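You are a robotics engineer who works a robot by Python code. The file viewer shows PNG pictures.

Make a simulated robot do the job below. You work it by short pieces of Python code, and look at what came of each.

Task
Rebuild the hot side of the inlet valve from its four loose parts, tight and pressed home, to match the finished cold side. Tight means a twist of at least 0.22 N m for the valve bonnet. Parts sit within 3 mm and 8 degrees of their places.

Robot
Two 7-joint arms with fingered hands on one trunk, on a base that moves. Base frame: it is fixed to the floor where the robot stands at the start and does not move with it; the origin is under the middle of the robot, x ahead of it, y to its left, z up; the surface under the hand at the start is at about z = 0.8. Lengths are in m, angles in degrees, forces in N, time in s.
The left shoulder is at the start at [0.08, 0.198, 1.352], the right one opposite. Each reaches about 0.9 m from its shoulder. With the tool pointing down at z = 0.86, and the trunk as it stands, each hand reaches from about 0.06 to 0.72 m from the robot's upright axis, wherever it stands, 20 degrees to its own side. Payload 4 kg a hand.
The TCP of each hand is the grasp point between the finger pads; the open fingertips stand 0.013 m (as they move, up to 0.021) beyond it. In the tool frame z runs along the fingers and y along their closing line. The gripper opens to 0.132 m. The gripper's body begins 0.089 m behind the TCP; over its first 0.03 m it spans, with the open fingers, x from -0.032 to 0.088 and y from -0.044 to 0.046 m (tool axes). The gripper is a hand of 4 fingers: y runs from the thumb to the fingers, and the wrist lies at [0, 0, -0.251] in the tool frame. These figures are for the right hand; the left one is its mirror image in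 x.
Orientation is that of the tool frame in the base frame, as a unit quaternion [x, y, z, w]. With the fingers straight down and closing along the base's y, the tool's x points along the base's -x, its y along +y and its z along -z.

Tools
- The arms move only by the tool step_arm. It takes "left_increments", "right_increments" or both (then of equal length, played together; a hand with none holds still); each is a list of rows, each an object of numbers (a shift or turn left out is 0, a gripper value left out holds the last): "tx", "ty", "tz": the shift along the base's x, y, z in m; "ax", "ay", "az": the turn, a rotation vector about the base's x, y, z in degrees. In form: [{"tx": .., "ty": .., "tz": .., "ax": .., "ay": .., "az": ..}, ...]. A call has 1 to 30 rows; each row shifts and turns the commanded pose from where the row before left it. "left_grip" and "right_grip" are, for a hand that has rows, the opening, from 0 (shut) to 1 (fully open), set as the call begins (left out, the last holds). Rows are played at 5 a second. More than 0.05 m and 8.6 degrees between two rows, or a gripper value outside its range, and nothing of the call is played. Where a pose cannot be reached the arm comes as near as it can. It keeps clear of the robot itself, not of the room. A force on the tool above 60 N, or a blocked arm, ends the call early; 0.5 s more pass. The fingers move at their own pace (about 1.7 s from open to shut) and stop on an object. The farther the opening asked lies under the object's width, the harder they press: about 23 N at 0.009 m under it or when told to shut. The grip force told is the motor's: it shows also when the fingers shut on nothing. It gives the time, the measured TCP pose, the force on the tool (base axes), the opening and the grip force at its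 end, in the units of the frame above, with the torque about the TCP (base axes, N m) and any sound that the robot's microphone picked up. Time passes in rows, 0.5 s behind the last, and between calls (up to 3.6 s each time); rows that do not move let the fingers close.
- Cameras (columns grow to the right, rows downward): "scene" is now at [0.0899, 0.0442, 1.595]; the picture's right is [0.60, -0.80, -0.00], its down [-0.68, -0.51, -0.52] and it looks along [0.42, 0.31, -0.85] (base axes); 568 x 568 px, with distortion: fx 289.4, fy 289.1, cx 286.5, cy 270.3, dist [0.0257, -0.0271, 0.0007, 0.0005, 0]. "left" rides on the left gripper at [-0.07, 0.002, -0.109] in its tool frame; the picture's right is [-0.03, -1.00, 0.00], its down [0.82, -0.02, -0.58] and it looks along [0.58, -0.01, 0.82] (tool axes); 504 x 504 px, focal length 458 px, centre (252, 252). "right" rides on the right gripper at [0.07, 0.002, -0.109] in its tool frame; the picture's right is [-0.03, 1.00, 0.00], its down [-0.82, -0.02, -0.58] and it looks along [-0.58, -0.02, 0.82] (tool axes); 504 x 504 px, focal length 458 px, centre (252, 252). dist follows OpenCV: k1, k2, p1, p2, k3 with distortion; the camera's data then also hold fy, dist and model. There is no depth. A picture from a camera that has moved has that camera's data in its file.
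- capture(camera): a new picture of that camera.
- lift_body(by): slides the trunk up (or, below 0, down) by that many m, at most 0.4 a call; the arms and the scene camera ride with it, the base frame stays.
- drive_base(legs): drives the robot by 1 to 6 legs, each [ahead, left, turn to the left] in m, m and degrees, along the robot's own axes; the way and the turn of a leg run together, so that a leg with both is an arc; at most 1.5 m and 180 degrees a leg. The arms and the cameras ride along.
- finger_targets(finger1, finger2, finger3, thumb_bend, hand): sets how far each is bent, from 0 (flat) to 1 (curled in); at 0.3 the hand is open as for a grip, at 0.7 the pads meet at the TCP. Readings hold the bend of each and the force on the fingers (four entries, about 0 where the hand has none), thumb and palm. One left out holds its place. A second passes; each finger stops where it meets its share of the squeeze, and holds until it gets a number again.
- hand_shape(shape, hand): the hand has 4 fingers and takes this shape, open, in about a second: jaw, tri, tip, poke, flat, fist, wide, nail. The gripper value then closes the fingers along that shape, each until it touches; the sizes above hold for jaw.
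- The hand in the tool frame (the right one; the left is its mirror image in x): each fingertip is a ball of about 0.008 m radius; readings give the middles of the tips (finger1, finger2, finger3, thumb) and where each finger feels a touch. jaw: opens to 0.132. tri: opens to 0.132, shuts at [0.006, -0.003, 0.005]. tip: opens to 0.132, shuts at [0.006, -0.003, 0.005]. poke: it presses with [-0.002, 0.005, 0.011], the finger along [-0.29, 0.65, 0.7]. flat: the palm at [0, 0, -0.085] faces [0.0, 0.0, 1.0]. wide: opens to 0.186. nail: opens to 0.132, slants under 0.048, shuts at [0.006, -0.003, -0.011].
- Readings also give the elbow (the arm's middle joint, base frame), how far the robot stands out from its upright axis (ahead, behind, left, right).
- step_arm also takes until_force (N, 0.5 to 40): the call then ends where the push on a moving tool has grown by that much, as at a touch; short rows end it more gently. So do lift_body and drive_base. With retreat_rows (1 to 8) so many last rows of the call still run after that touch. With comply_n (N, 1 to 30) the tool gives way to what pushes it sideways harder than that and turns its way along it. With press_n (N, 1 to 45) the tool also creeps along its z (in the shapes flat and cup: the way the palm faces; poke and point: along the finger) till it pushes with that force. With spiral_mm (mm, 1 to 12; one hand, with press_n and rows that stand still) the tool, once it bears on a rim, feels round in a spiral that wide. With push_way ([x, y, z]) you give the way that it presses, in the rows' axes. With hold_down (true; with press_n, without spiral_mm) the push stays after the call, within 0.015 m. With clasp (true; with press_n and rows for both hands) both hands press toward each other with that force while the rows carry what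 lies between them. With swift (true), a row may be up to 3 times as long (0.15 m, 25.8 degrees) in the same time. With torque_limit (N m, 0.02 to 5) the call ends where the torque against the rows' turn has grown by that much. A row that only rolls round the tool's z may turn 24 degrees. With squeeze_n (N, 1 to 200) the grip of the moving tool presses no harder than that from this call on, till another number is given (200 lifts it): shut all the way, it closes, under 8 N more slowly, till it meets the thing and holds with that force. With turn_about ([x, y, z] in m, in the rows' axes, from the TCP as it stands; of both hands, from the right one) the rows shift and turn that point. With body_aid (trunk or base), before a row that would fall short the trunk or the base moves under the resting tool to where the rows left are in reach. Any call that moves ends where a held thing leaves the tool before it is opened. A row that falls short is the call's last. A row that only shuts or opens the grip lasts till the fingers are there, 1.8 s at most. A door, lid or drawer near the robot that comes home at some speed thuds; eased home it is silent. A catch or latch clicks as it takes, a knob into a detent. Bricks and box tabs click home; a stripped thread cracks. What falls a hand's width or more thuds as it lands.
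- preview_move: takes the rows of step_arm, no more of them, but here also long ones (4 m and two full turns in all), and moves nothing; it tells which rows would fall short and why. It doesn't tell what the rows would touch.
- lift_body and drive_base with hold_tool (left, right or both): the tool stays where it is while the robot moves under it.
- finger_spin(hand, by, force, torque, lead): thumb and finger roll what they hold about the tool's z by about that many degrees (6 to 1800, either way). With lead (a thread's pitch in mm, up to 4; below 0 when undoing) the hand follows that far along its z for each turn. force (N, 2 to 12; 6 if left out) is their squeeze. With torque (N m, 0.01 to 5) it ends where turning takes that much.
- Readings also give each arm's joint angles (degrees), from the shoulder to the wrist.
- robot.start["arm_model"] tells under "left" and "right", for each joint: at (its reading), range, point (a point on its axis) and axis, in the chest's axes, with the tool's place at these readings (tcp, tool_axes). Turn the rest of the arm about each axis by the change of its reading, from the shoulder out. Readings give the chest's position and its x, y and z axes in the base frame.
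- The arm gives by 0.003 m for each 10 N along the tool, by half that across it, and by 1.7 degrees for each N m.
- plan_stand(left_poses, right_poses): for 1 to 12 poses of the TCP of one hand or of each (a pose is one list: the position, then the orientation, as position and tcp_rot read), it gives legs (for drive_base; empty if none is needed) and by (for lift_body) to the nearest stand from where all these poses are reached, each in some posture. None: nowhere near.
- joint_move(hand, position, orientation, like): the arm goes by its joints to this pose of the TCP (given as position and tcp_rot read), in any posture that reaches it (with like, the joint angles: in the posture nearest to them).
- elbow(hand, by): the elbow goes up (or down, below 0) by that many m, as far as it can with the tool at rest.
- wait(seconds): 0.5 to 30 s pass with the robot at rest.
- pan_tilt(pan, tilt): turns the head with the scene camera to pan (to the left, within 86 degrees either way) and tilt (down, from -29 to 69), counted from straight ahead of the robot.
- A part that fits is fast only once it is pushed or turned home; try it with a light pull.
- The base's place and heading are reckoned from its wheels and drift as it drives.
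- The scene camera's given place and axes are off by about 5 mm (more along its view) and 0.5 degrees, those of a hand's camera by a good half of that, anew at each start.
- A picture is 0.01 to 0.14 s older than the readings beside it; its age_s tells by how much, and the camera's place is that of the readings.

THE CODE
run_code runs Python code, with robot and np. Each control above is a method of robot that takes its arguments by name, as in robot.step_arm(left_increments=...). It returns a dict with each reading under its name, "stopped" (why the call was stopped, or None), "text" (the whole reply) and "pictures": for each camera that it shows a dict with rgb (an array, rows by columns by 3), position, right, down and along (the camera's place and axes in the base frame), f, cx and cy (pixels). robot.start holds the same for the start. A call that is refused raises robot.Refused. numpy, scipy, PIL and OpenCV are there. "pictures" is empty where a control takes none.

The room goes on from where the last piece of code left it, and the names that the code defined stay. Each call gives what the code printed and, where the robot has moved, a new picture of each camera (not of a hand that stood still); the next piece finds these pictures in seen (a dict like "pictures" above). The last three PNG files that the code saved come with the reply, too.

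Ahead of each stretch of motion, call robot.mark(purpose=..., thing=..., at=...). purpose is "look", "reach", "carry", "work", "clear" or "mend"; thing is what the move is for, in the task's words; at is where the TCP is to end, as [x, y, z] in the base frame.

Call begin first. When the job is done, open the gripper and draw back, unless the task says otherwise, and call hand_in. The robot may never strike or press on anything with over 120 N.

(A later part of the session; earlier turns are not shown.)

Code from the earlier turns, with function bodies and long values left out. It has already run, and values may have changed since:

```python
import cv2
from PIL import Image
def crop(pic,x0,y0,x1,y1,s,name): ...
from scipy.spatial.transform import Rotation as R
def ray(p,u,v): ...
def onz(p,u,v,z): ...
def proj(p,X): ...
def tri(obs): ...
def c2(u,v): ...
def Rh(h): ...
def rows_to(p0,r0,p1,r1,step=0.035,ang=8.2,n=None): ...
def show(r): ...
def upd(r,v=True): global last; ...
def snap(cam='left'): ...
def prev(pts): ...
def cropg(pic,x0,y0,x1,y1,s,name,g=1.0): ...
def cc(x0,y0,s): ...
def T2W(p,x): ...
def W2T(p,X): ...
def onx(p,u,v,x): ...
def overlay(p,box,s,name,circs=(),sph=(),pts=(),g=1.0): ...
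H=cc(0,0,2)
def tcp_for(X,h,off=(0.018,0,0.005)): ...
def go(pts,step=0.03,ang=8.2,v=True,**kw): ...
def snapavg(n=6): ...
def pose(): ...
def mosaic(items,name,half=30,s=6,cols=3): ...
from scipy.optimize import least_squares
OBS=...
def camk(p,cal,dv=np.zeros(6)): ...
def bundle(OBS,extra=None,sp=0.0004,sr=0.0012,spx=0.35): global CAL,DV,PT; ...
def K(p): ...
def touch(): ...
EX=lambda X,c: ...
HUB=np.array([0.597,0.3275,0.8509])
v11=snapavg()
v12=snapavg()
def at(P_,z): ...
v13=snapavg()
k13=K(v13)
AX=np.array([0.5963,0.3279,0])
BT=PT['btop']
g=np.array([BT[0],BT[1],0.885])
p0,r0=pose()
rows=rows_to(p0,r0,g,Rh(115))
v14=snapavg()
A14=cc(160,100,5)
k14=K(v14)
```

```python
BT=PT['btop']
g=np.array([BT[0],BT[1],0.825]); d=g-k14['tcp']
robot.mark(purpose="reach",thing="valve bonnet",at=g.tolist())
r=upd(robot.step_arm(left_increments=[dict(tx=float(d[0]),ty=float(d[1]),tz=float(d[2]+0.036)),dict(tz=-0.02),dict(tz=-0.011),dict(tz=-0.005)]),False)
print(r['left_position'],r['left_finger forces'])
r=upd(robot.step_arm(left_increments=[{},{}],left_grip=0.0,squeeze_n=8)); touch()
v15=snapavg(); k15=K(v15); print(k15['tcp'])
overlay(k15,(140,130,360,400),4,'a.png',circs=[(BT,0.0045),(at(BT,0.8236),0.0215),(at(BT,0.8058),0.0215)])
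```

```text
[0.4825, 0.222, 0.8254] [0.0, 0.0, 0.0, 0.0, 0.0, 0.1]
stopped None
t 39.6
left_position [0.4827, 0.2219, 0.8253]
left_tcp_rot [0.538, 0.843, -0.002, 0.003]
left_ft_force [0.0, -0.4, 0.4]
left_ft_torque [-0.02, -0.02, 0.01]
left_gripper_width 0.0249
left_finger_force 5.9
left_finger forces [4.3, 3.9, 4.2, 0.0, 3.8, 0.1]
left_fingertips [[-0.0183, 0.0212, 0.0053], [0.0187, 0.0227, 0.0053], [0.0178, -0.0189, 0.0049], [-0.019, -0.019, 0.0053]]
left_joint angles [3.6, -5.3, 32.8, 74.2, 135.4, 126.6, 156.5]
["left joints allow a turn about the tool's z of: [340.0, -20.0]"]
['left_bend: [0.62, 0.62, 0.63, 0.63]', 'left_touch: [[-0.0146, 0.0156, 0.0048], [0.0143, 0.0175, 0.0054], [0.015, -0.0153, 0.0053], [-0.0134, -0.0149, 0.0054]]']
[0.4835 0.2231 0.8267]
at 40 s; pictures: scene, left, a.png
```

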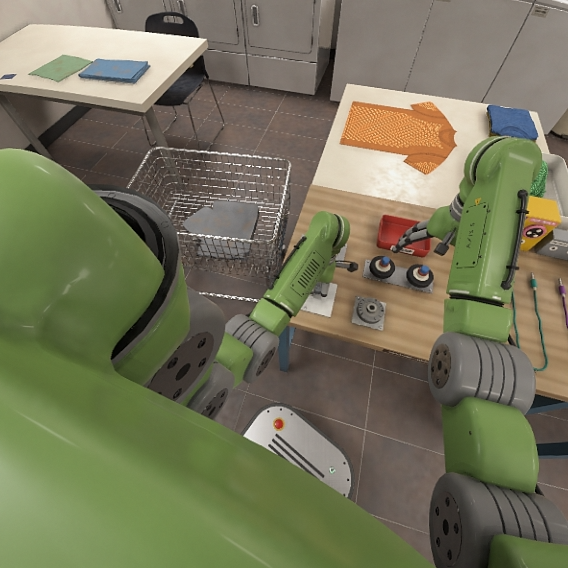

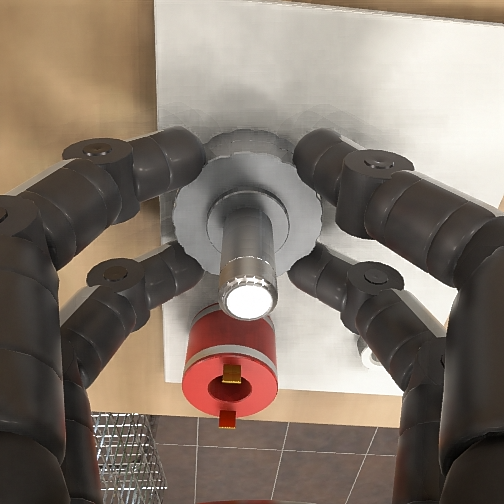

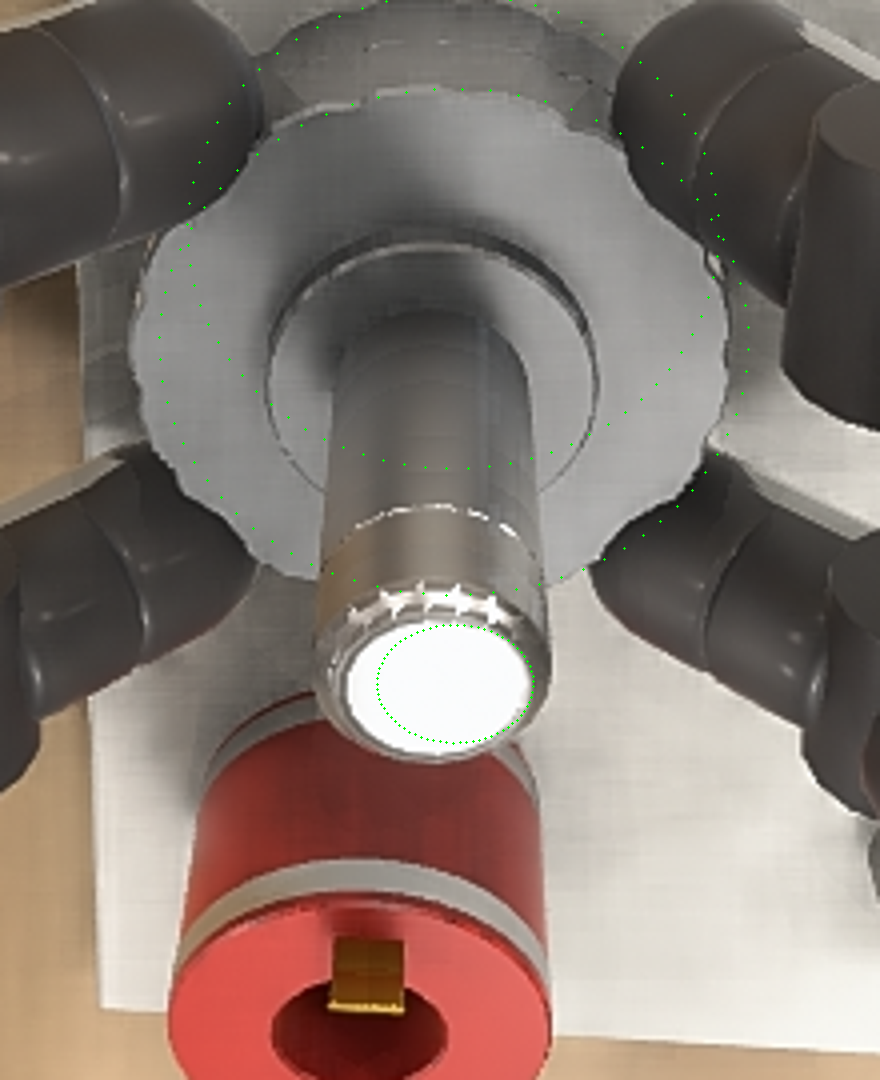

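```python
A15=cc(140,130,4)
def fitcirc(k,pts,z):
    Q=np.array([onz(k,u,v,z)[:2] for u,v in pts])
    A=np.c_[2*Q,np.ones(len(Q))]; s=np.linalg.lstsq(A,(Q**2).sum(1),rcond=None)[0]
    rad=np.sqrt(s[2]+s[0]**2+s[1]**2)
    return np.array([s[0],s[1],z]),rad,np.linalg.norm(Q-s[:2],axis=1)-rad
def resect(p,obs,sp=0.0005,sr=0.001):
    def f(d):
        k=camk(p,CAL,d)
        return np.concatenate([d[:3]/sp,d[3:]/sr]+[(proj(k,X)-[u,v])/0.4 for X,(u,v) in obs])
    s=least_squares(f,np.zeros(6),x_scale=0.001); DV[id(p)]=s.x; print('resect',s.x,s.fun[6:]*0.4); return K(p)
k15=resect(v15,[(PT['t1'],A15(100,1008)),(PT['coil'],(229.8,387.5))])
print(k15['tcp'])
c1,r1,e=fitcirc(k15,[A15(*q) for q in [(130,350),(729,345),(435,86),(150,245),(712,255),(290,574),(575,575),(160,450),(705,445)]],0.8236); print(c1,r1,e,W2T(k15,c1))
c2_,r2,e=fitcirc(k15,[A15(*q) for q in [(267,385),(598,385),(433,246),(310,478),(555,478)]],0.8263); print(c2_,r2,W2T(k15,c2_))
c3=onz(k15,*A15(437,688),BT[2]); print(c3,W2T(k15,c3))
```

```text
resect [-0.0005 -0.0005 -0.0004 -0.0004  0.      0.0001] [ 0.1461 -0.4234  0.0223  0.2454]
[0.4831 0.2226 0.8263]
[0.4839 0.2233 0.8236] 0.021896423976268294 [-0.     -0.0001  0.0001  0.0001  0.0001  0.0001  0.0003 -0.0003 -0.0002] [0.0003 0.001  0.0027]
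[0.4837 0.2235 0.8263] 0.011849801857452477 [ 0.0005  0.0009 -0.    ]
[0.4834 0.2228 0.8589] [-0.0001  0.0004 -0.0326]
at 40 s; pictures: none, as the robot has not moved
```

```python
bonT=np.array([0.0003,0.001,0.0205])
AX=np.array([0.5963,0.3283,0])
p0=k15['tcp']
g=tcp_for(at(AX,0.879)+[0.0005,0,0],125,bonT); print(g)
robot.mark(purpose="carry",thing="valve bonnet",at=g.tolist())
r=go([(p0+[0,0,0.02],115,0.01),(p0+[0.02,0.018,0.065],117,0.027),(g+[-0.03,-0.025,0.012],123,0.03),(g+[-0.004,-0.003,0.006],125,0.018),(g,125,0.008)],rest=1); touch()
v16=snapavg(); k16=K(v16); print(k16['tcp'],g)
overlay(k16,(0,0,504,504),2,'a.png',circs=[(T2W(k16,[0.0003,0.001,0.0027]),0.0218),(PT['rim'],0.0173),(PT['coldtop'],0.0045)],pts=[PT['s1'],PT['s3'],PT['pc']])
```

```text
[0.5962 0.3275 0.8995]
stopped None
t 42.2
left_position [0.5968, 0.3266, 0.8978]
left_tcp_rot [0.462, 0.887, -0.001, -0.002]
left_ft_force [-0.6, 0.2, 0.7]
left_ft_torque [0.0, -0.03, 0.0]
left_gripper_width 0.0253
left_finger_force 8.9
left_finger forces [6.8, 6.4, 6.9, 0.0, 6.7, 0.1]
left_fingertips [[-0.0181, 0.02, 0.0053], [0.0185, 0.0215, 0.0043], [0.0178, -0.0189, 0.0049], [-0.0177, -0.018, 0.0054]]
left_joint angles [14.1, 25.0, 25.5, 52.1, 133.8, 128.8, 154.6]
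["left joints allow a turn about the tool's z of: [340.0, -20.0]"]
['left_bend: [0.63, 0.62, 0.64, 0.63]', 'left_touch: [[-0.0149, 0.0164, 0.0044], [0.0139, 0.0186, 0.0046], [0.0146, -0.0149, 0.0048], [-0.0139, -0.0148, 0.0056]]']
[0.5952 0.3277 0.8981] [0.5962 0.3275 0.8995]
at 42 s; pictures: scene, left, a.png
```

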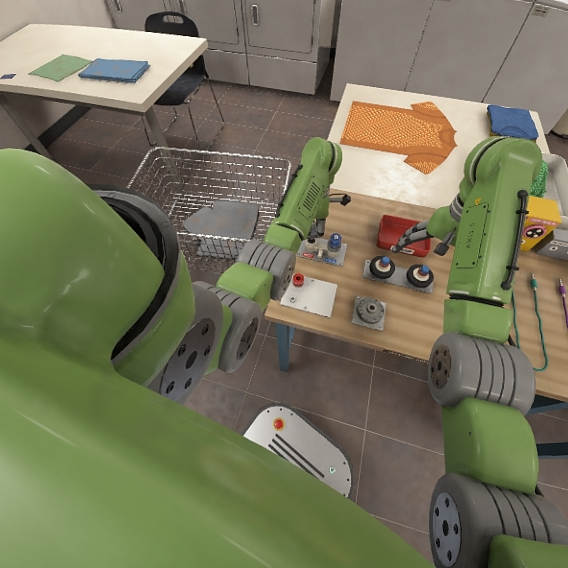

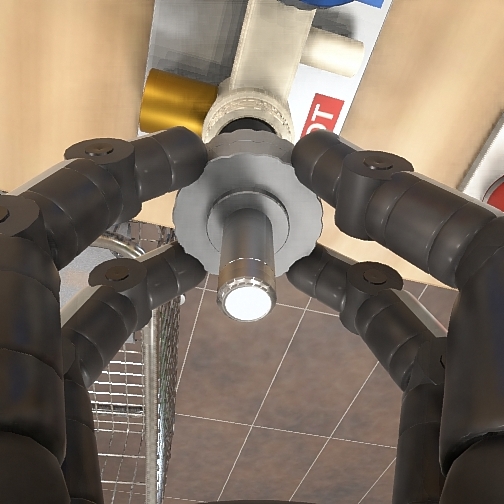

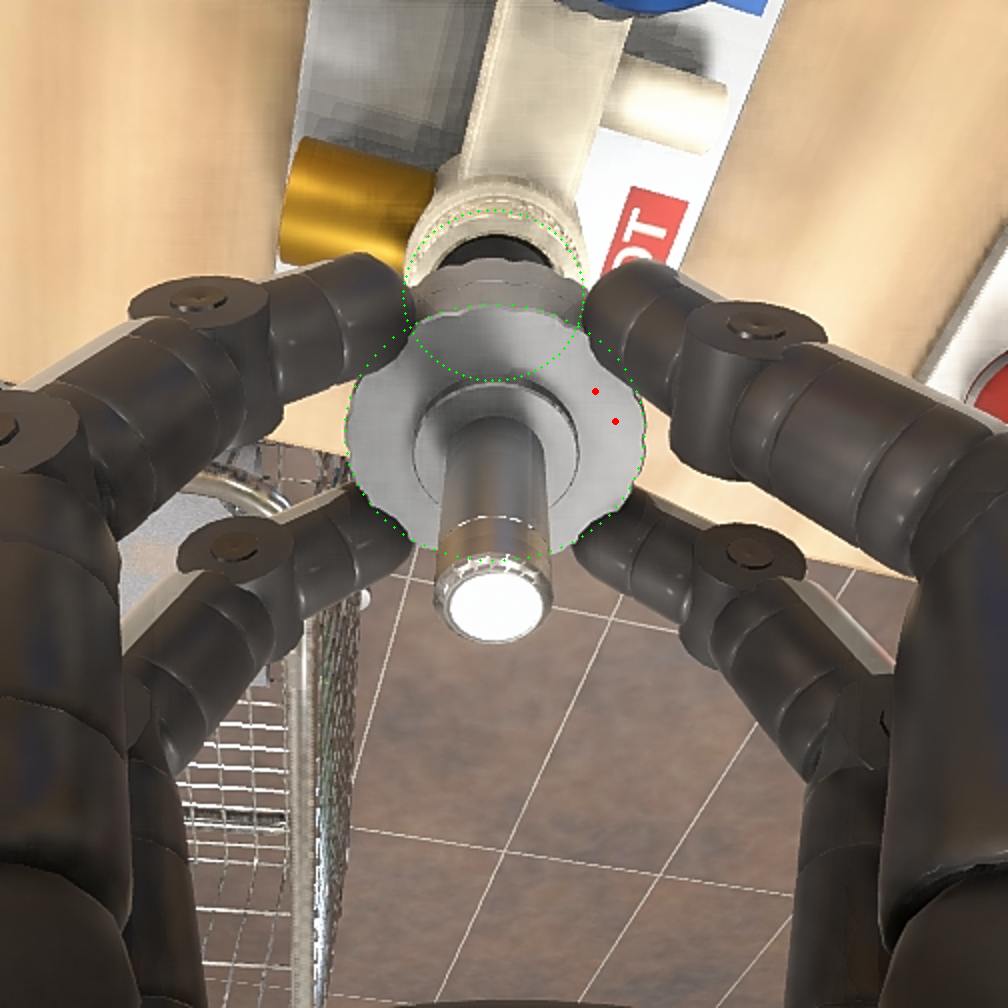

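```python
overlay(k16,(190,75,310,175),9,'a.png',circs=[(T2W(k16,bonT),0.0218),(PT['rim'],0.0173),(PT['rim'],0.014),(at(AX,0.8315),0.019)],g=1.3)
c1,r1,e=fitcirc(k16,[H(*q) for q in [(346,430),(646,430),(495,305),(360,370),(633,370),(420,544),(570,545)]],T2W(k16,[0,0,0.0027])[2]); print(r1,W2T(k16,c1))
c3=onz(k16,*H(495,604),T2W(k16,[0,0,-0.0326])[2]); print(W2T(k16,c3))
print(W2T(k16,PT['rim']), R.from_quat(k16['q']).apply([0,0,1]))
```

```text
0.022042796887021737 [0.0002 0.0008 0.0027]
[-0.0001  0.0008 -0.0326]
[0.     0.0016 0.0551] [-0.0045 -0.0036 -1.    ]
at 42 s; pictures: a.png
```

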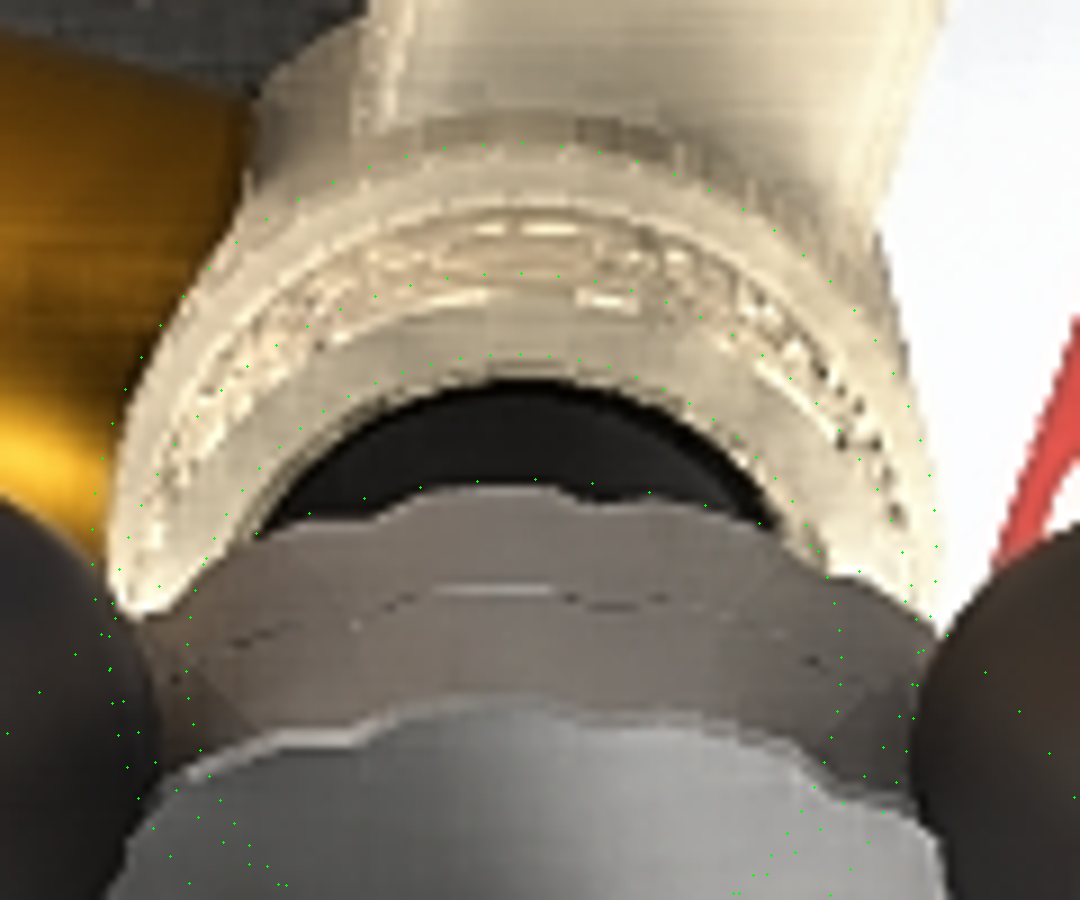

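```python
robot.mark(purpose="carry",thing="valve bonnet",at=[0.5958,0.3279,0.861])
rv=(Rh(125)*R.from_quat(k16['q']).inv()).as_rotvec(degrees=True); print(rv)
rows=[dict(tx=0.0004,ty=0.0002,tz=-0.004,ax=float(rv[0]*0.8),ay=float(rv[1]*0.8))]+[dict(tz=-0.004)]*6+[dict(tz=-0.002)]*8
r=upd(robot.step_arm(left_increments=rows,until_force=3)); touch()
v17=snapavg(); k17=K(v17); print(k17['tcp'],T2W(k17,bonT))
overlay(k17,(120,0,380,340),3,'a.png',circs=[(T2W(k17,[0.0002,0.0008,0.0027]),0.0218),(at(AX,0.8315),0.019)])
```

```text
[ 0.2053 -0.2569  0.1319]
stopped stopped in row 15 (left hand): the force on the tool changed by as much as was asked; the commanded pose now lies on the row's line, as far along as the tool got
t 45.7
left_position [0.5955, 0.3271, 0.8593]
left_tcp_rot [0.463, 0.886, 0.002, 0.0]
left_ft_force [-1.8, -0.8, 1.0]
left_ft_torque [-0.03, 0.0, 0.04]
left_gripper_width 0.0253
left_finger_force 7.8
left_finger forces [6.8, 6.6, 7.4, 0.1, 7.6, 0.1]
left_fingertips [[-0.0186, 0.0193, 0.0039], [0.0178, 0.0208, 0.004], [0.0178, -0.0189, 0.0049], [-0.0177, -0.018, 0.0054]]
left_joint angles [14.0, 26.6, 19.3, 51.1, 139.3, 119.4, 160.3]
["left joints allow a turn about the tool's z of: [340.0, -10.0]", "stopped in row 15 (left hand): the force on the tool changed by as much as was asked; the commanded pose now lies on the row's line, as far along as the tool got"]
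['left_bend: [0.63, 0.62, 0.63, 0.63]', 'left_touch: [[-0.0151, 0.0156, 0.0032], [0.0131, 0.0174, 0.005], [0.0152, -0.0151, 0.0054], [-0.014, -0.0154, 0.0056]]']
[0.5966 0.3268 0.8592] [0.5973 0.3276 0.8387]
at 46 s; pictures: scene, left, a.png
```

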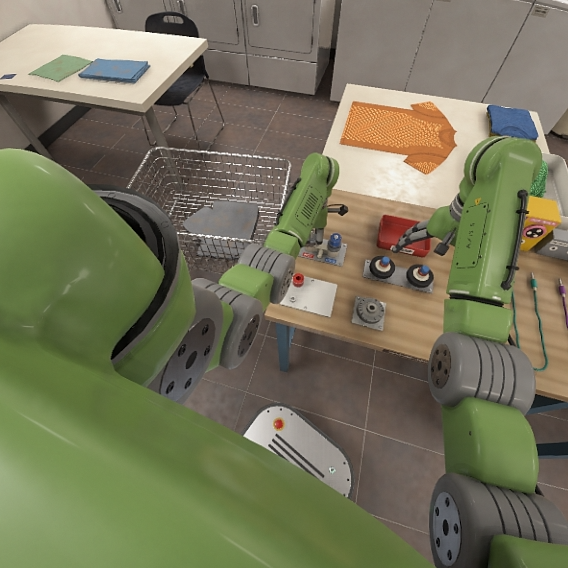

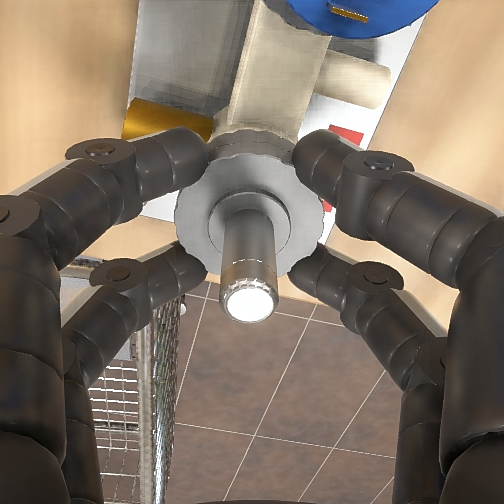

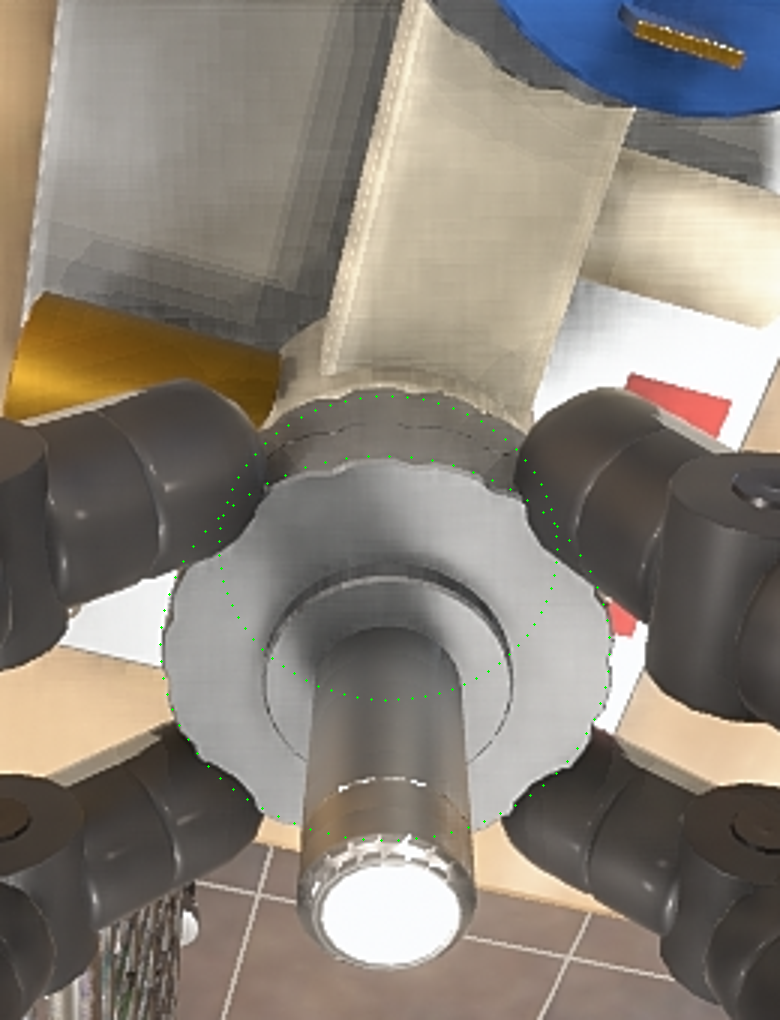

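```python
def heading():
    p,r=pose(); x=r.apply([1,0,0]); return np.degrees(np.arctan2(x[1],x[0]))
rows=[dict(az=-10.0)]+[dict(az=-20.0)]*16
print(robot.preview_move(left_increments=rows)['text'])
robot.mark(purpose="work",thing="valve bonnet",at=[0.596,0.3273,0.857])
r=upd(robot.step_arm(left_increments=rows,press_n=4,torque_limit=0.15)); touch()
v18=snapavg(); k18=K(v18); print(k18['tcp'],T2W(k18,bonT),heading())
overlay(k18,(0,0,504,504),2,'a.png',circs=[(T2W(k18,[0.0002,0.0008,0.0027]),0.0218)],pts=[PT['s1'],PT['s3'],PT['pc']])
```

```text
every row is in reach
left fingertips at the last pose, as now bent (base frame): [[0.621, 0.337, 0.855], [0.589, 0.354, 0.855], [0.572, 0.317, 0.854], [0.605, 0.303, 0.854]]
stopped None
t 49.6
left_position [0.5966, 0.3269, 0.8583]
left_tcp_rot [0.217, 0.976, 0.0, 0.001]
left_ft_force [-1.5, 0.4, 3.8]
left_ft_torque [0.01, -0.05, 0.04]
left_gripper_width 0.0261
left_finger_force 8.0
left_finger forces [7.9, 8.1, 8.0, 0.0, 7.7, 0.1]
left_fingertips [[-0.0186, 0.0193, 0.0039], [0.0178, 0.0208, 0.004], [0.0178, -0.0193, 0.0045], [-0.019, -0.0175, 0.0049]]
left_joint angles [14.0, 20.1, 46.5, 20.8, 146.6, 105.6, -162.4]
["left joints allow a turn about the tool's z of: [10.0, -340.0]"]
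['left_bend: [0.63, 0.63, 0.64, 0.63]', 'left_touch: [[-0.0151, 0.0153, 0.0045], [0.0141, 0.0167, 0.004], [0.0154, -0.015, 0.0039], [-0.0141, -0.0154, 0.0035]]']
[0.5961 0.3269 0.856 ] [0.5962 0.3279 0.8355] 154.99807889391727
at 50 s; pictures: scene, left, a.png
```

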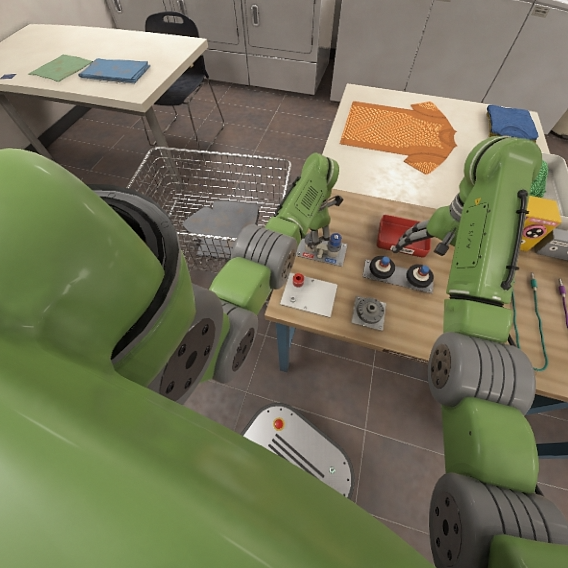

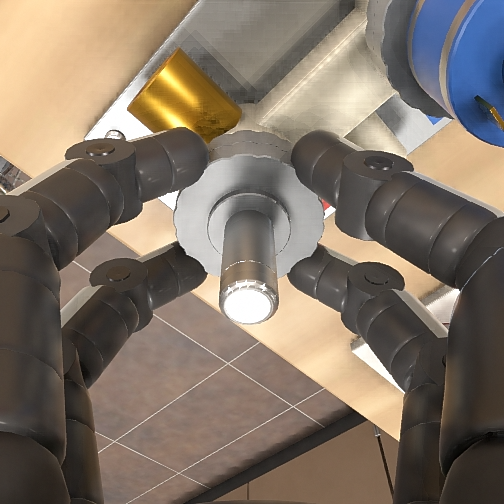

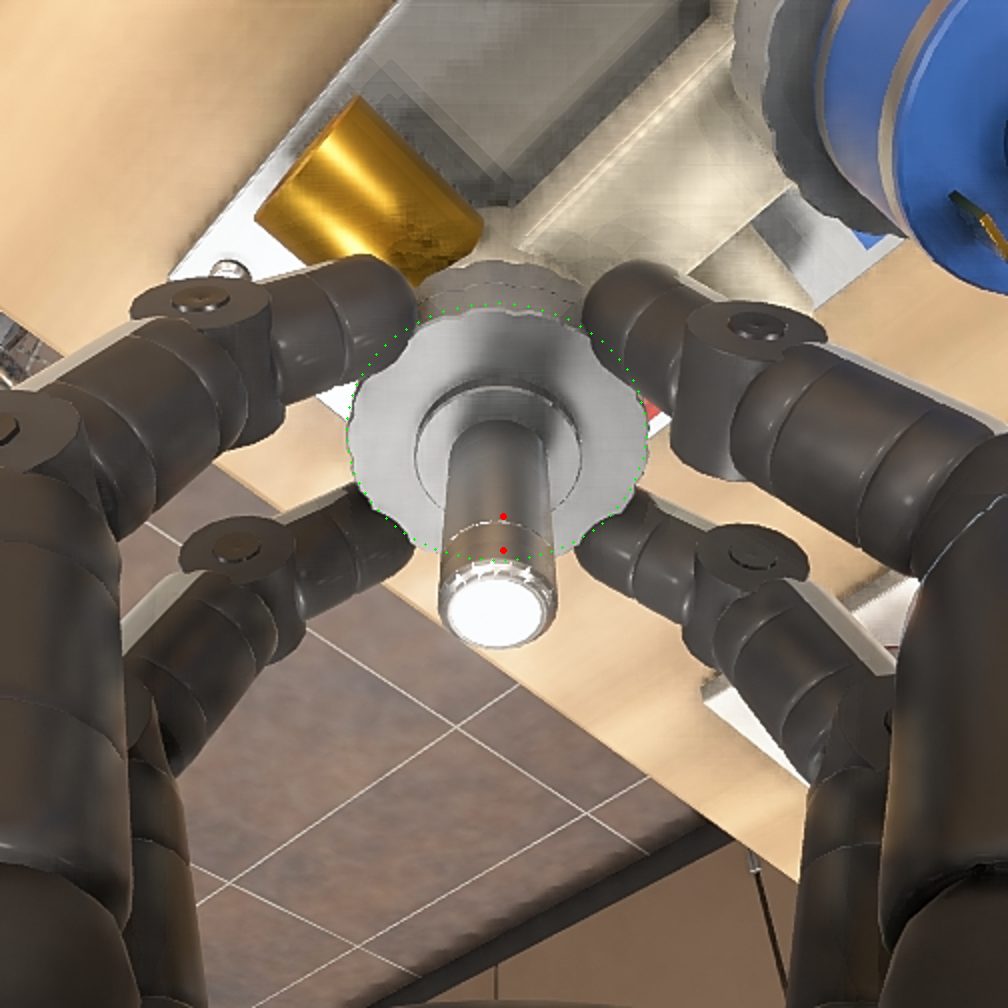

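```python
robot.mark(purpose="work",thing="valve bonnet",at=[0.596,0.3273,0.857])
rows=[{},{},dict(tz=0.006),dict(tz=0.005,ty=0.0003)]+[dict(az=23.5)]*14+[dict(tz=-0.007),dict(tz=-0.004)]
r=upd(robot.step_arm(left_increments=rows,left_grip=0.29)); touch()
v19=snapavg(); k19=K(v19); print(k19['tcp'],heading())
overlay(k19,(120,0,380,340),3,'a.png',circs=[(at(AX,0.8549),0.0218),(at(AX,0.890),0.0045)])
```

```text
stopped None
t 54.9
left_position [0.5974, 0.327, 0.8562]
left_tcp_rot [0.468, 0.884, 0.002, 0.001]
left_ft_force [-0.1, -0.2, 0.7]
left_ft_torque [0.0, 0.0, 0.02]
left_gripper_width 0.0366
left_finger_force 0.0
left_finger forces [0.1, 0.0, 0.1, 0.1, 0.1, 0.0]
left_fingertips [[-0.0183, 0.0271, 0.006], [0.0174, 0.027, 0.0046], [0.0183, -0.0269, 0.0057], [-0.0185, -0.0269, 0.0064]]
left_joint angles [14.0, 29.0, 12.8, 55.9, 138.9, 120.2, 159.1]
["left joints allow a turn about the tool's z of: [340.0, -10.0]"]
['left_bend: [0.58, 0.58, 0.59, 0.59]']
[0.5964 0.3271 0.8551] 124.0359108365499
at 55 s; pictures: scene, left, a.png
```

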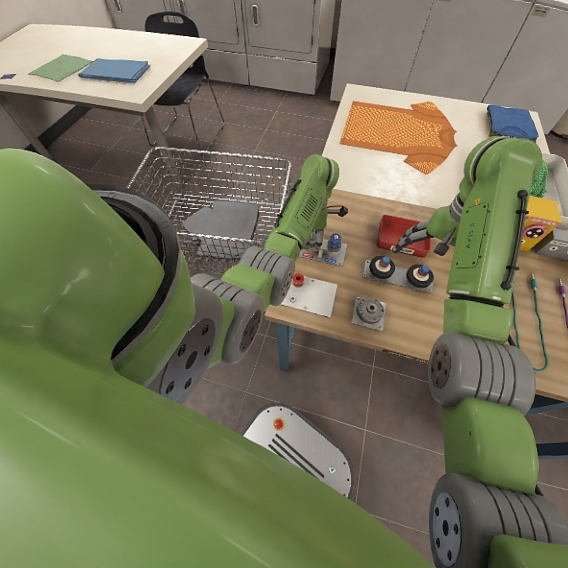

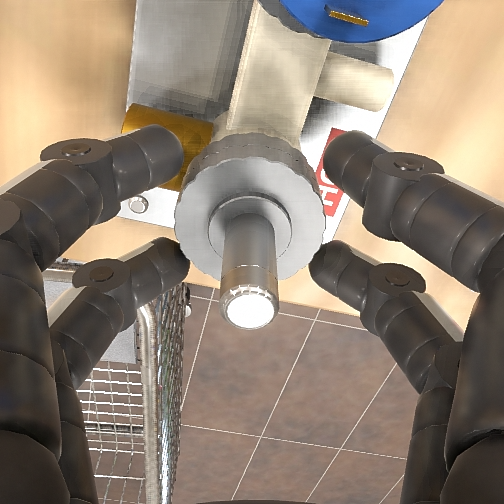

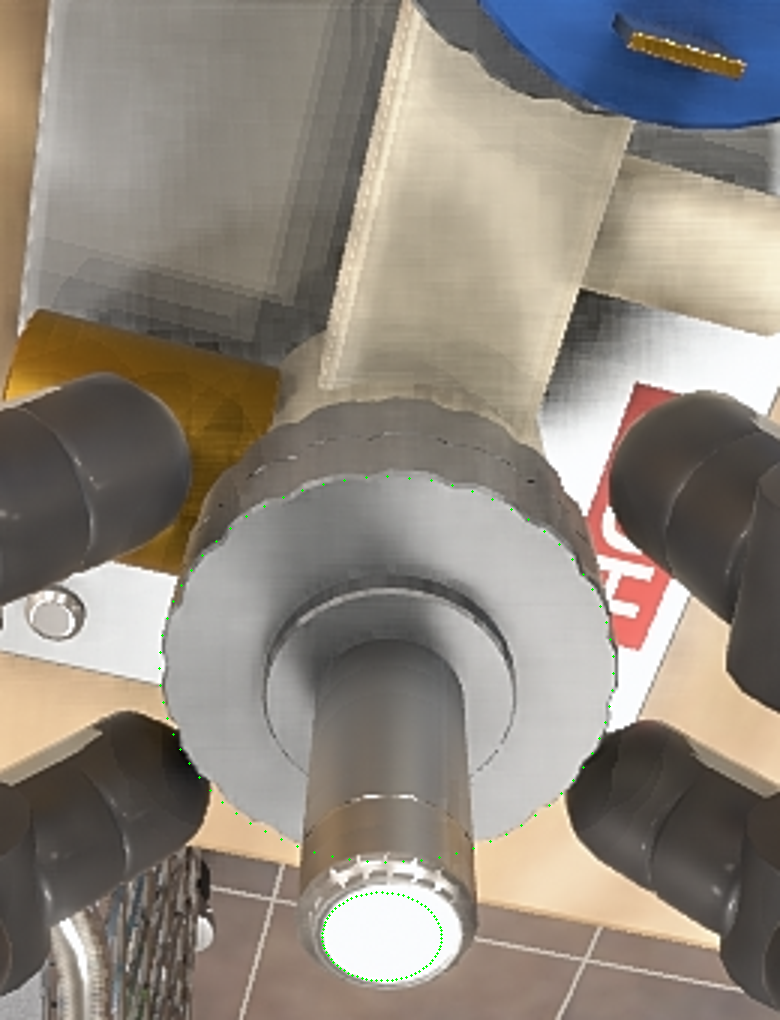

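```python
c1,r1,e=fitcirc(k19,[cc(120,0,3)(*q) for q in [(162,660),(617,660),(390,472),(200,550),(580,550),(220,795),(545,815)]],0.8549); print(c1,r1,W2T(k19,c1))
robot.mark(purpose="work",thing="valve bonnet",at=[0.596,0.3275,0.854])
r=upd(robot.step_arm(left_increments=[dict(tx=-0.0004,ty=0.0005),{},{},{},{},{}],left_grip=0.0,squeeze_n=5)); touch()
if min(r['left_finger forces'][i] for i in (0,1,2,4))>0.8:
    r=upd(robot.step_arm(left_increments=[dict(az=-12.2)]*27,press_n=2,torque_limit=0.13)); touch()
v20=snapavg(); k20=K(v20); print(k20['tcp'],heading())
```

```text
[0.5962 0.3278 0.8549] 0.02207516540679038 [0.0007 0.0002 0.0002]
stopped None
t 56.8
left_position [0.5965, 0.3272, 0.8548]
left_tcp_rot [0.469, 0.883, 0.002, 0.001]
left_ft_force [1.3, 0.4, 0.2]
left_ft_torque [-0.02, 0.01, 0.02]
left_gripper_width 0.0253
left_finger_force 3.2
left_finger forces [3.0, 2.6, 3.1, 0.0, 2.8, 0.1]
left_fingertips [[-0.018, 0.0192, 0.0047], [0.0179, 0.0207, 0.0054], [0.0182, -0.0203, 0.0053], [-0.0181, -0.0206, 0.005]]
left_joint angles [14.1, 29.1, 12.7, 55.8, 138.9, 120.1, 159.1]
["left joints allow a turn about the tool's z of: [340.0, -10.0]"]
['left_bend: [0.62, 0.62, 0.63, 0.62]', 'left_touch: [[-0.0138, 0.016, 0.0062], [0.0141, 0.0177, 0.0051], [0.0134, -0.0163, 0.0072], [-0.0121, -0.0168, 0.0056]]']
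stopped None
t 62.7
left_position [0.5966, 0.3271, 0.8527]
left_tcp_rot [0.223, 0.975, 0.001, 0.0]
left_ft_force [2.5, -0.8, 3.6]
left_ft_torque [0.0, -0.02, 0.03]
left_gripper_width 0.0248
left_finger_force 4.8
left_finger forces [5.3, 4.7, 4.8, 0.0, 5.5, 0.0]
left_fingertips [[-0.018, 0.0192, 0.0047], [0.0179, 0.0207, 0.0054], [0.0179, -0.0192, 0.0058], [-0.0181, -0.02, 0.0052]]
left_joint angles [14.1, 20.5, 40.6, 28.3, 145.3, 108.3, -164.5]
["left joints allow a turn about the tool's z of: [10.0, -340.0]"]
['left_bend: [0.63, 0.63, 0.63, 0.63]', 'left_touch: [[-0.0155, 0.016, 0.0062], [0.0139, 0.0177, 0.0064], [0.0148, -0.0145, 0.0055], [-0.0139, -0.0165, 0.0061]]']
[0.5962 0.3262 0.8525] 154.35225473025122
at 63 s; pictures: scene, left
```

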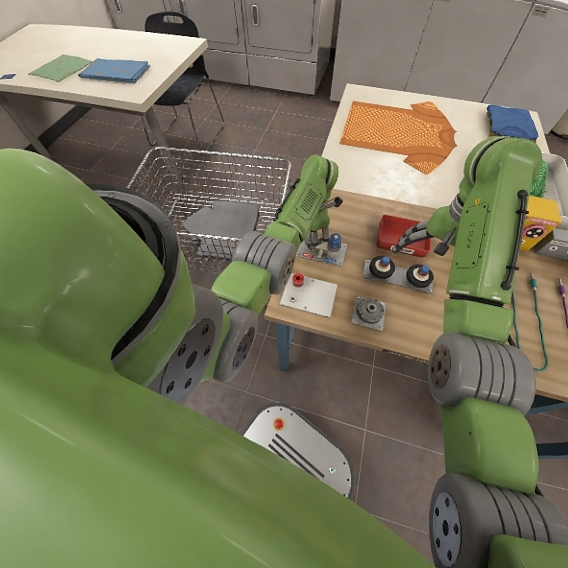

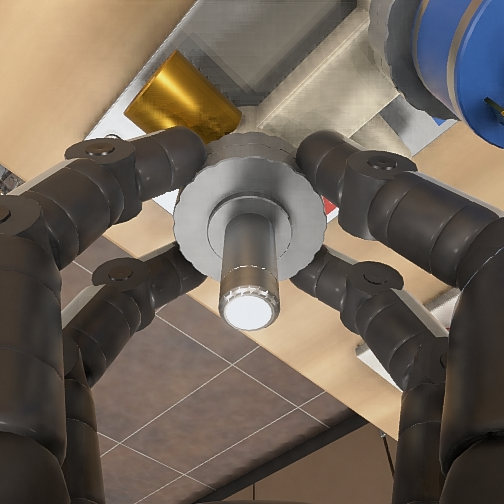

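```python
robot.mark(purpose="work",thing="valve bonnet",at=[0.596,0.3273,0.854])
rows=[{},{},dict(tz=0.007),dict(tz=0.006)]+[dict(az=23.5)]*14+[dict(tz=-0.008),dict(tz=-0.0035)]
r=upd(robot.step_arm(left_increments=rows,left_grip=0.29)); touch()
v21=snapavg(); k21=K(v21); print(k21['tcp'],heading())
overlay(k21,(120,0,380,340),3,'a.png',circs=[(at(AX,0.8527),0.0218),(at(AX,0.8878),0.0045),(at(PT['coldtop'],0.8527),0.0218)])
```

```text
stopped None
t 68.8
left_position [0.5969, 0.327, 0.8528]
left_tcp_rot [0.471, 0.882, 0.001, 0.002]
left_ft_force [-0.6, -0.1, -0.3]
left_ft_torque [0.05, -0.01, -0.03]
left_gripper_width 0.0377
left_finger_force 0.1
left_finger forces [0.0, 0.0, 0.0, 0.1, 0.0, 0.0]
left_fingertips [[-0.0189, 0.0272, 0.0055], [0.018, 0.0276, 0.0053], [0.0178, -0.0267, 0.0044], [-0.0186, -0.0273, 0.0048]]
left_joint angles [14.1, 30.5, 9.2, 58.0, 139.0, 120.1, 158.7]
["left joints allow a turn about the tool's z of: [340.0, -10.0]"]
['left_bend: [0.59, 0.58, 0.59, 0.59]']
[0.595  0.3287 0.8517] 123.65297882719949
at 69 s; pictures: scene, left, a.png
```

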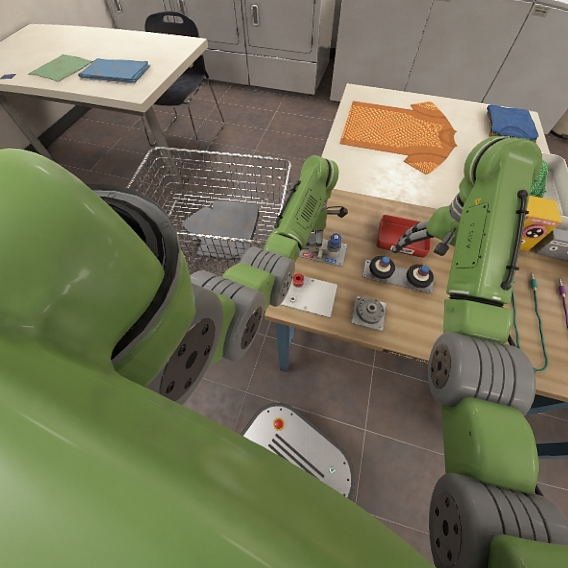

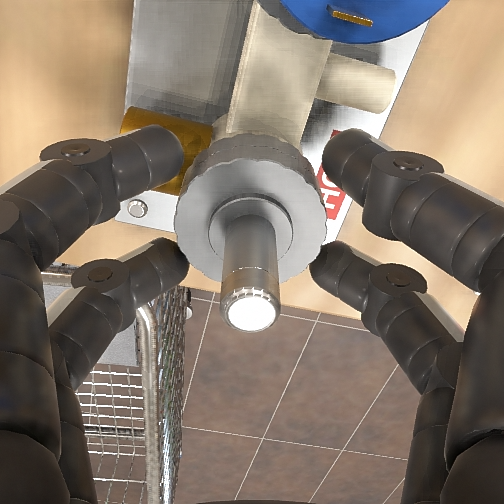

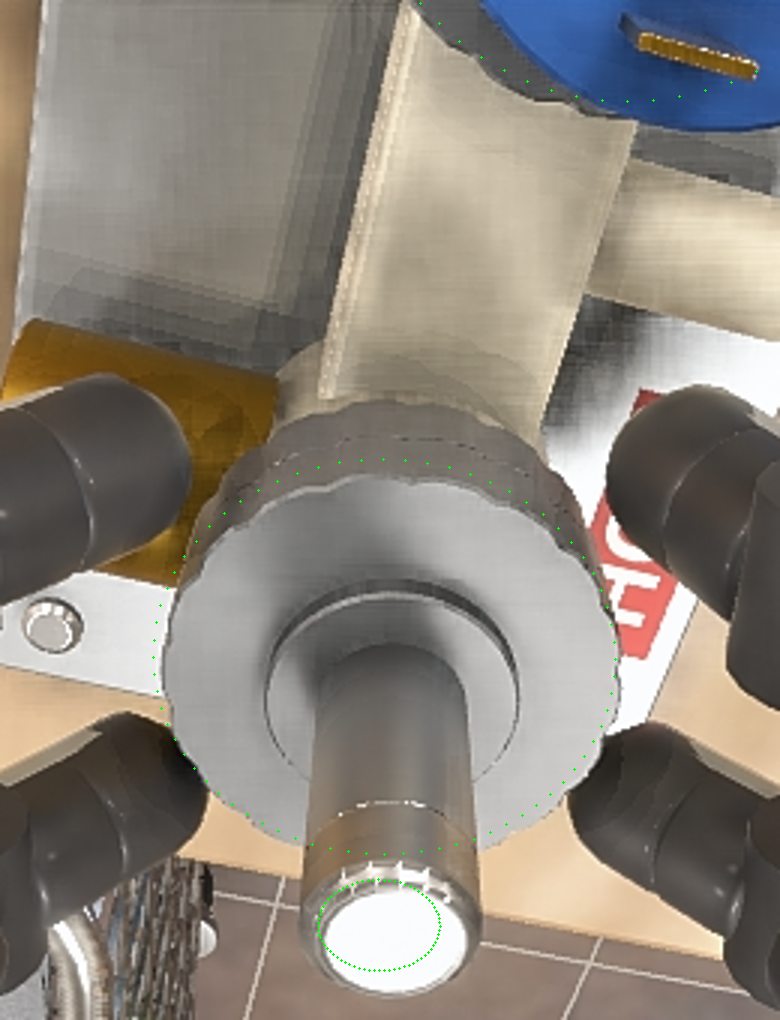

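```python
robot.mark(purpose="work",thing="valve bonnet",at=[0.596,0.3275,0.853])
r=upd(robot.step_arm(left_increments=[dict(tz=0.001),{},{}],left_grip=0.0,squeeze_n=9)); touch()
if min(r['left_finger forces'][i] for i in (0,1,2,4))>0.8:
    r=upd(robot.step_arm(left_increments=[dict(az=-8.0)]*30,press_n=2,torque_limit=0.14)); touch()
v22=snapavg(); k22=K(v22); print(k22['tcp'],heading())
```

```text
stopped None
t 70.6
left_position [0.5961, 0.3269, 0.8555]
left_tcp_rot [0.471, 0.882, 0.002, 0.002]
left_ft_force [2.4, 0.1, 0.4]
left_ft_torque [0.0, -0.01, 0.04]
left_gripper_width 0.0239
left_finger_force 8.9
left_finger forces [8.2, 7.7, 6.8, 0.1, 6.1, 0.1]
left_fingertips [[-0.0175, 0.0198, 0.0051], [0.0182, 0.0208, 0.0046], [0.0172, -0.0196, 0.0048], [-0.0188, -0.0175, 0.0055]]
left_joint angles [14.1, 30.1, 9.6, 58.5, 138.6, 120.8, 158.2]
["left joints allow a turn about the tool's z of: [340.0, -10.0]"]
['left_bend: [0.63, 0.62, 0.63, 0.63]', 'left_touch: [[-0.0152, 0.0153, 0.0059], [0.0144, 0.0173, 0.0046], [0.0153, -0.0148, 0.0045], [-0.0151, -0.0146, 0.0054]]']
stopped None
t 77.1
left_position [0.597, 0.3281, 0.8527]
left_tcp_rot [-0.526, 0.851, 0.002, 0.0]
left_ft_force [0.8, 3.7, 1.6]
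left_ft_torque [0.03, -0.01, 0.02]
left_gripper_width 0.0236
left_finger_force 8.8
left_finger forces [9.4, 7.7, 8.5, 0.0, 8.9, 0.0]
left_fingertips [[-0.0181, 0.0183, 0.0045], [0.0176, 0.02, 0.0046], [0.0172, -0.0196, 0.0048], [-0.0188, -0.0175, 0.0055]]
left_joint angles [13.9, 23.6, 28.7, 41.1, 141.9, 114.2, -78.1]
["left joints allow a turn about the tool's z of: [100.0, -250.0]"]
['left_bend: [0.63, 0.63, 0.63, 0.63]', 'left_touch: [[-0.0149, 0.015, 0.0065], [0.0137, 0.0166, 0.006], [0.0149, -0.0149, 0.0045], [-0.0153, -0.0143, 0.0047]]']
[0.5979 0.3268 0.8524] -116.60463922307974
at 77 s; pictures: scene, left
```

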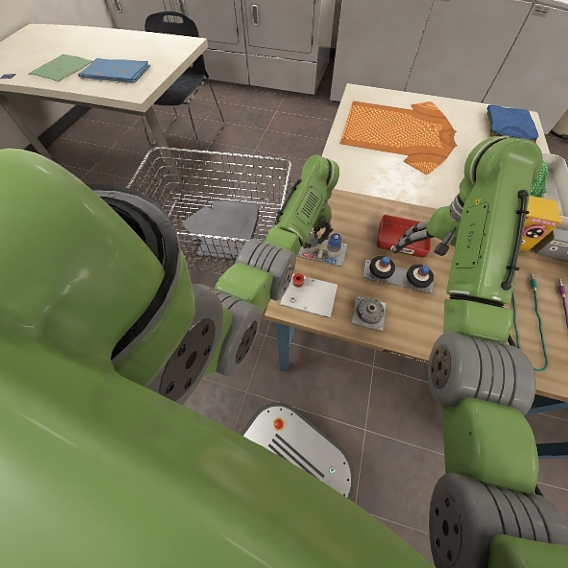

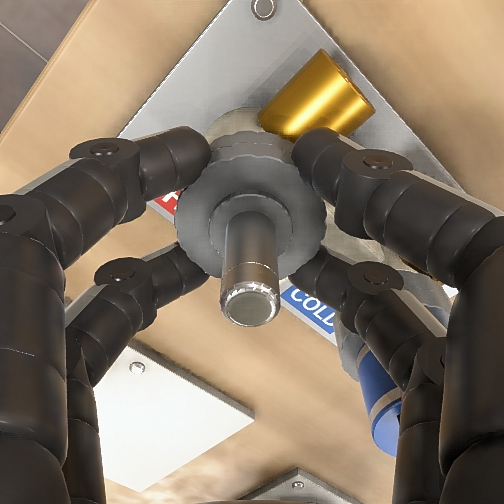

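```python
robot.mark(purpose="work",thing="valve bonnet",at=[0.597,0.3275,0.852])
r=upd(robot.step_arm(left_increments=[dict(az=-7.0)]*13,press_n=2,torque_limit=0.14)); touch()
v23=snapavg(); k23=K(v23); print(k23['tcp'],heading())
```

```text
stopped None
t 80.2
left_position [0.5961, 0.3266, 0.8518]
left_tcp_rot [0.238, 0.971, 0.003, 0.002]
left_ft_force [2.8, 2.3, 2.3]
left_ft_torque [0.04, -0.09, 0.03]
left_gripper_width 0.0235
left_finger_force 9.0
left_finger forces [10.7, 8.9, 8.8, 0.1, 8.0, 0.0]
left_fingertips [[-0.0181, 0.0183, 0.0045], [0.0176, 0.02, 0.0046], [0.0172, -0.0196, 0.0048], [-0.0188, -0.0175, 0.0055]]
left_joint angles [13.9, 20.7, 37.7, 32.5, 144.2, 109.8, -166.8]
["left joints allow a turn about the tool's z of: [10.0, -340.0]"]
['left_bend: [0.63, 0.63, 0.64, 0.63]', 'left_touch: [[-0.0146, 0.0157, 0.0052], [0.0148, 0.0167, 0.0057], [0.0153, -0.0157, 0.0049], [-0.0146, -0.0141, 0.0048]]']
[0.5961 0.3273 0.8527] 152.40106714042366
at 80 s; pictures: scene, left
```

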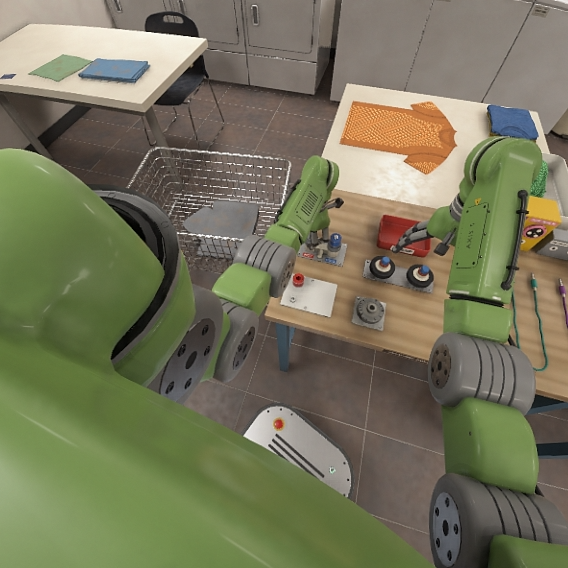

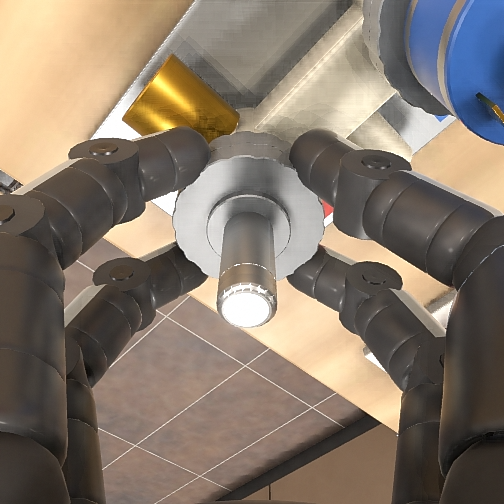

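```python
im=Image.new('RGB',(1200,3*420))
for i,p in enumerate([v18,v20,v23]):
    im.paste(Image.fromarray(p['rgb'][40:180,90:490]).resize((1200,420),Image.BICUBIC),(0,420*i))
im.save('a.png')
def topc(p):
    g=p['rgb'].astype(float).mean(2)[280:335,220:280]
    m=(g>g[25:32,25:33].mean()*0.93).astype(np.uint8)
    m=cv2.morphologyEx(m,cv2.MORPH_OPEN,np.ones((9,9),np.uint8))
    n,l,st,ce=cv2.connectedComponentsWithStats(m); i=l[28,29]
    return ce[i]+[220,280],st[i,4]
for n,p in [('15',v15),('17',v17),('18',v18),('19',v19),('20',v20),('21',v21),('23',v23)]:
    c,a=topc(p); k=K(p); o,d=ray(k,*c); t=((AX[:2]-o[:2])@d[:2])/(d[:2]@d[:2])
    print(n,c,a,o+t*d,p['tcp'])
```

```text
15 [248.7928 301.3721] 1134 [0.4635 0.2639 0.807 ] [0.4835 0.2231 0.8267]
17 [249.5903 304.3155] 1157 [0.5958 0.328  0.8909] [0.5966 0.3268 0.8592]
18 [247.3517 305.8845] 1177 [0.596  0.3277 0.8895] [0.5961 0.3269 0.856 ]
19 [249.9356 310.503 ] 1181 [0.5958 0.3279 0.8894] [0.5964 0.3271 0.8551]
20 [247.8612 312.1165] 1210 [0.5958 0.3271 0.8877] [0.5962 0.3262 0.8525]
21 [251.1175 313.1517] 1200 [0.5954 0.3277 0.8893] [0.595  0.3287 0.8517]
23 [245.7747 309.1443] 1185 [0.5962 0.3281 0.8874] [0.5961 0.3273 0.8527]
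at 80 s; pictures: a.png
```

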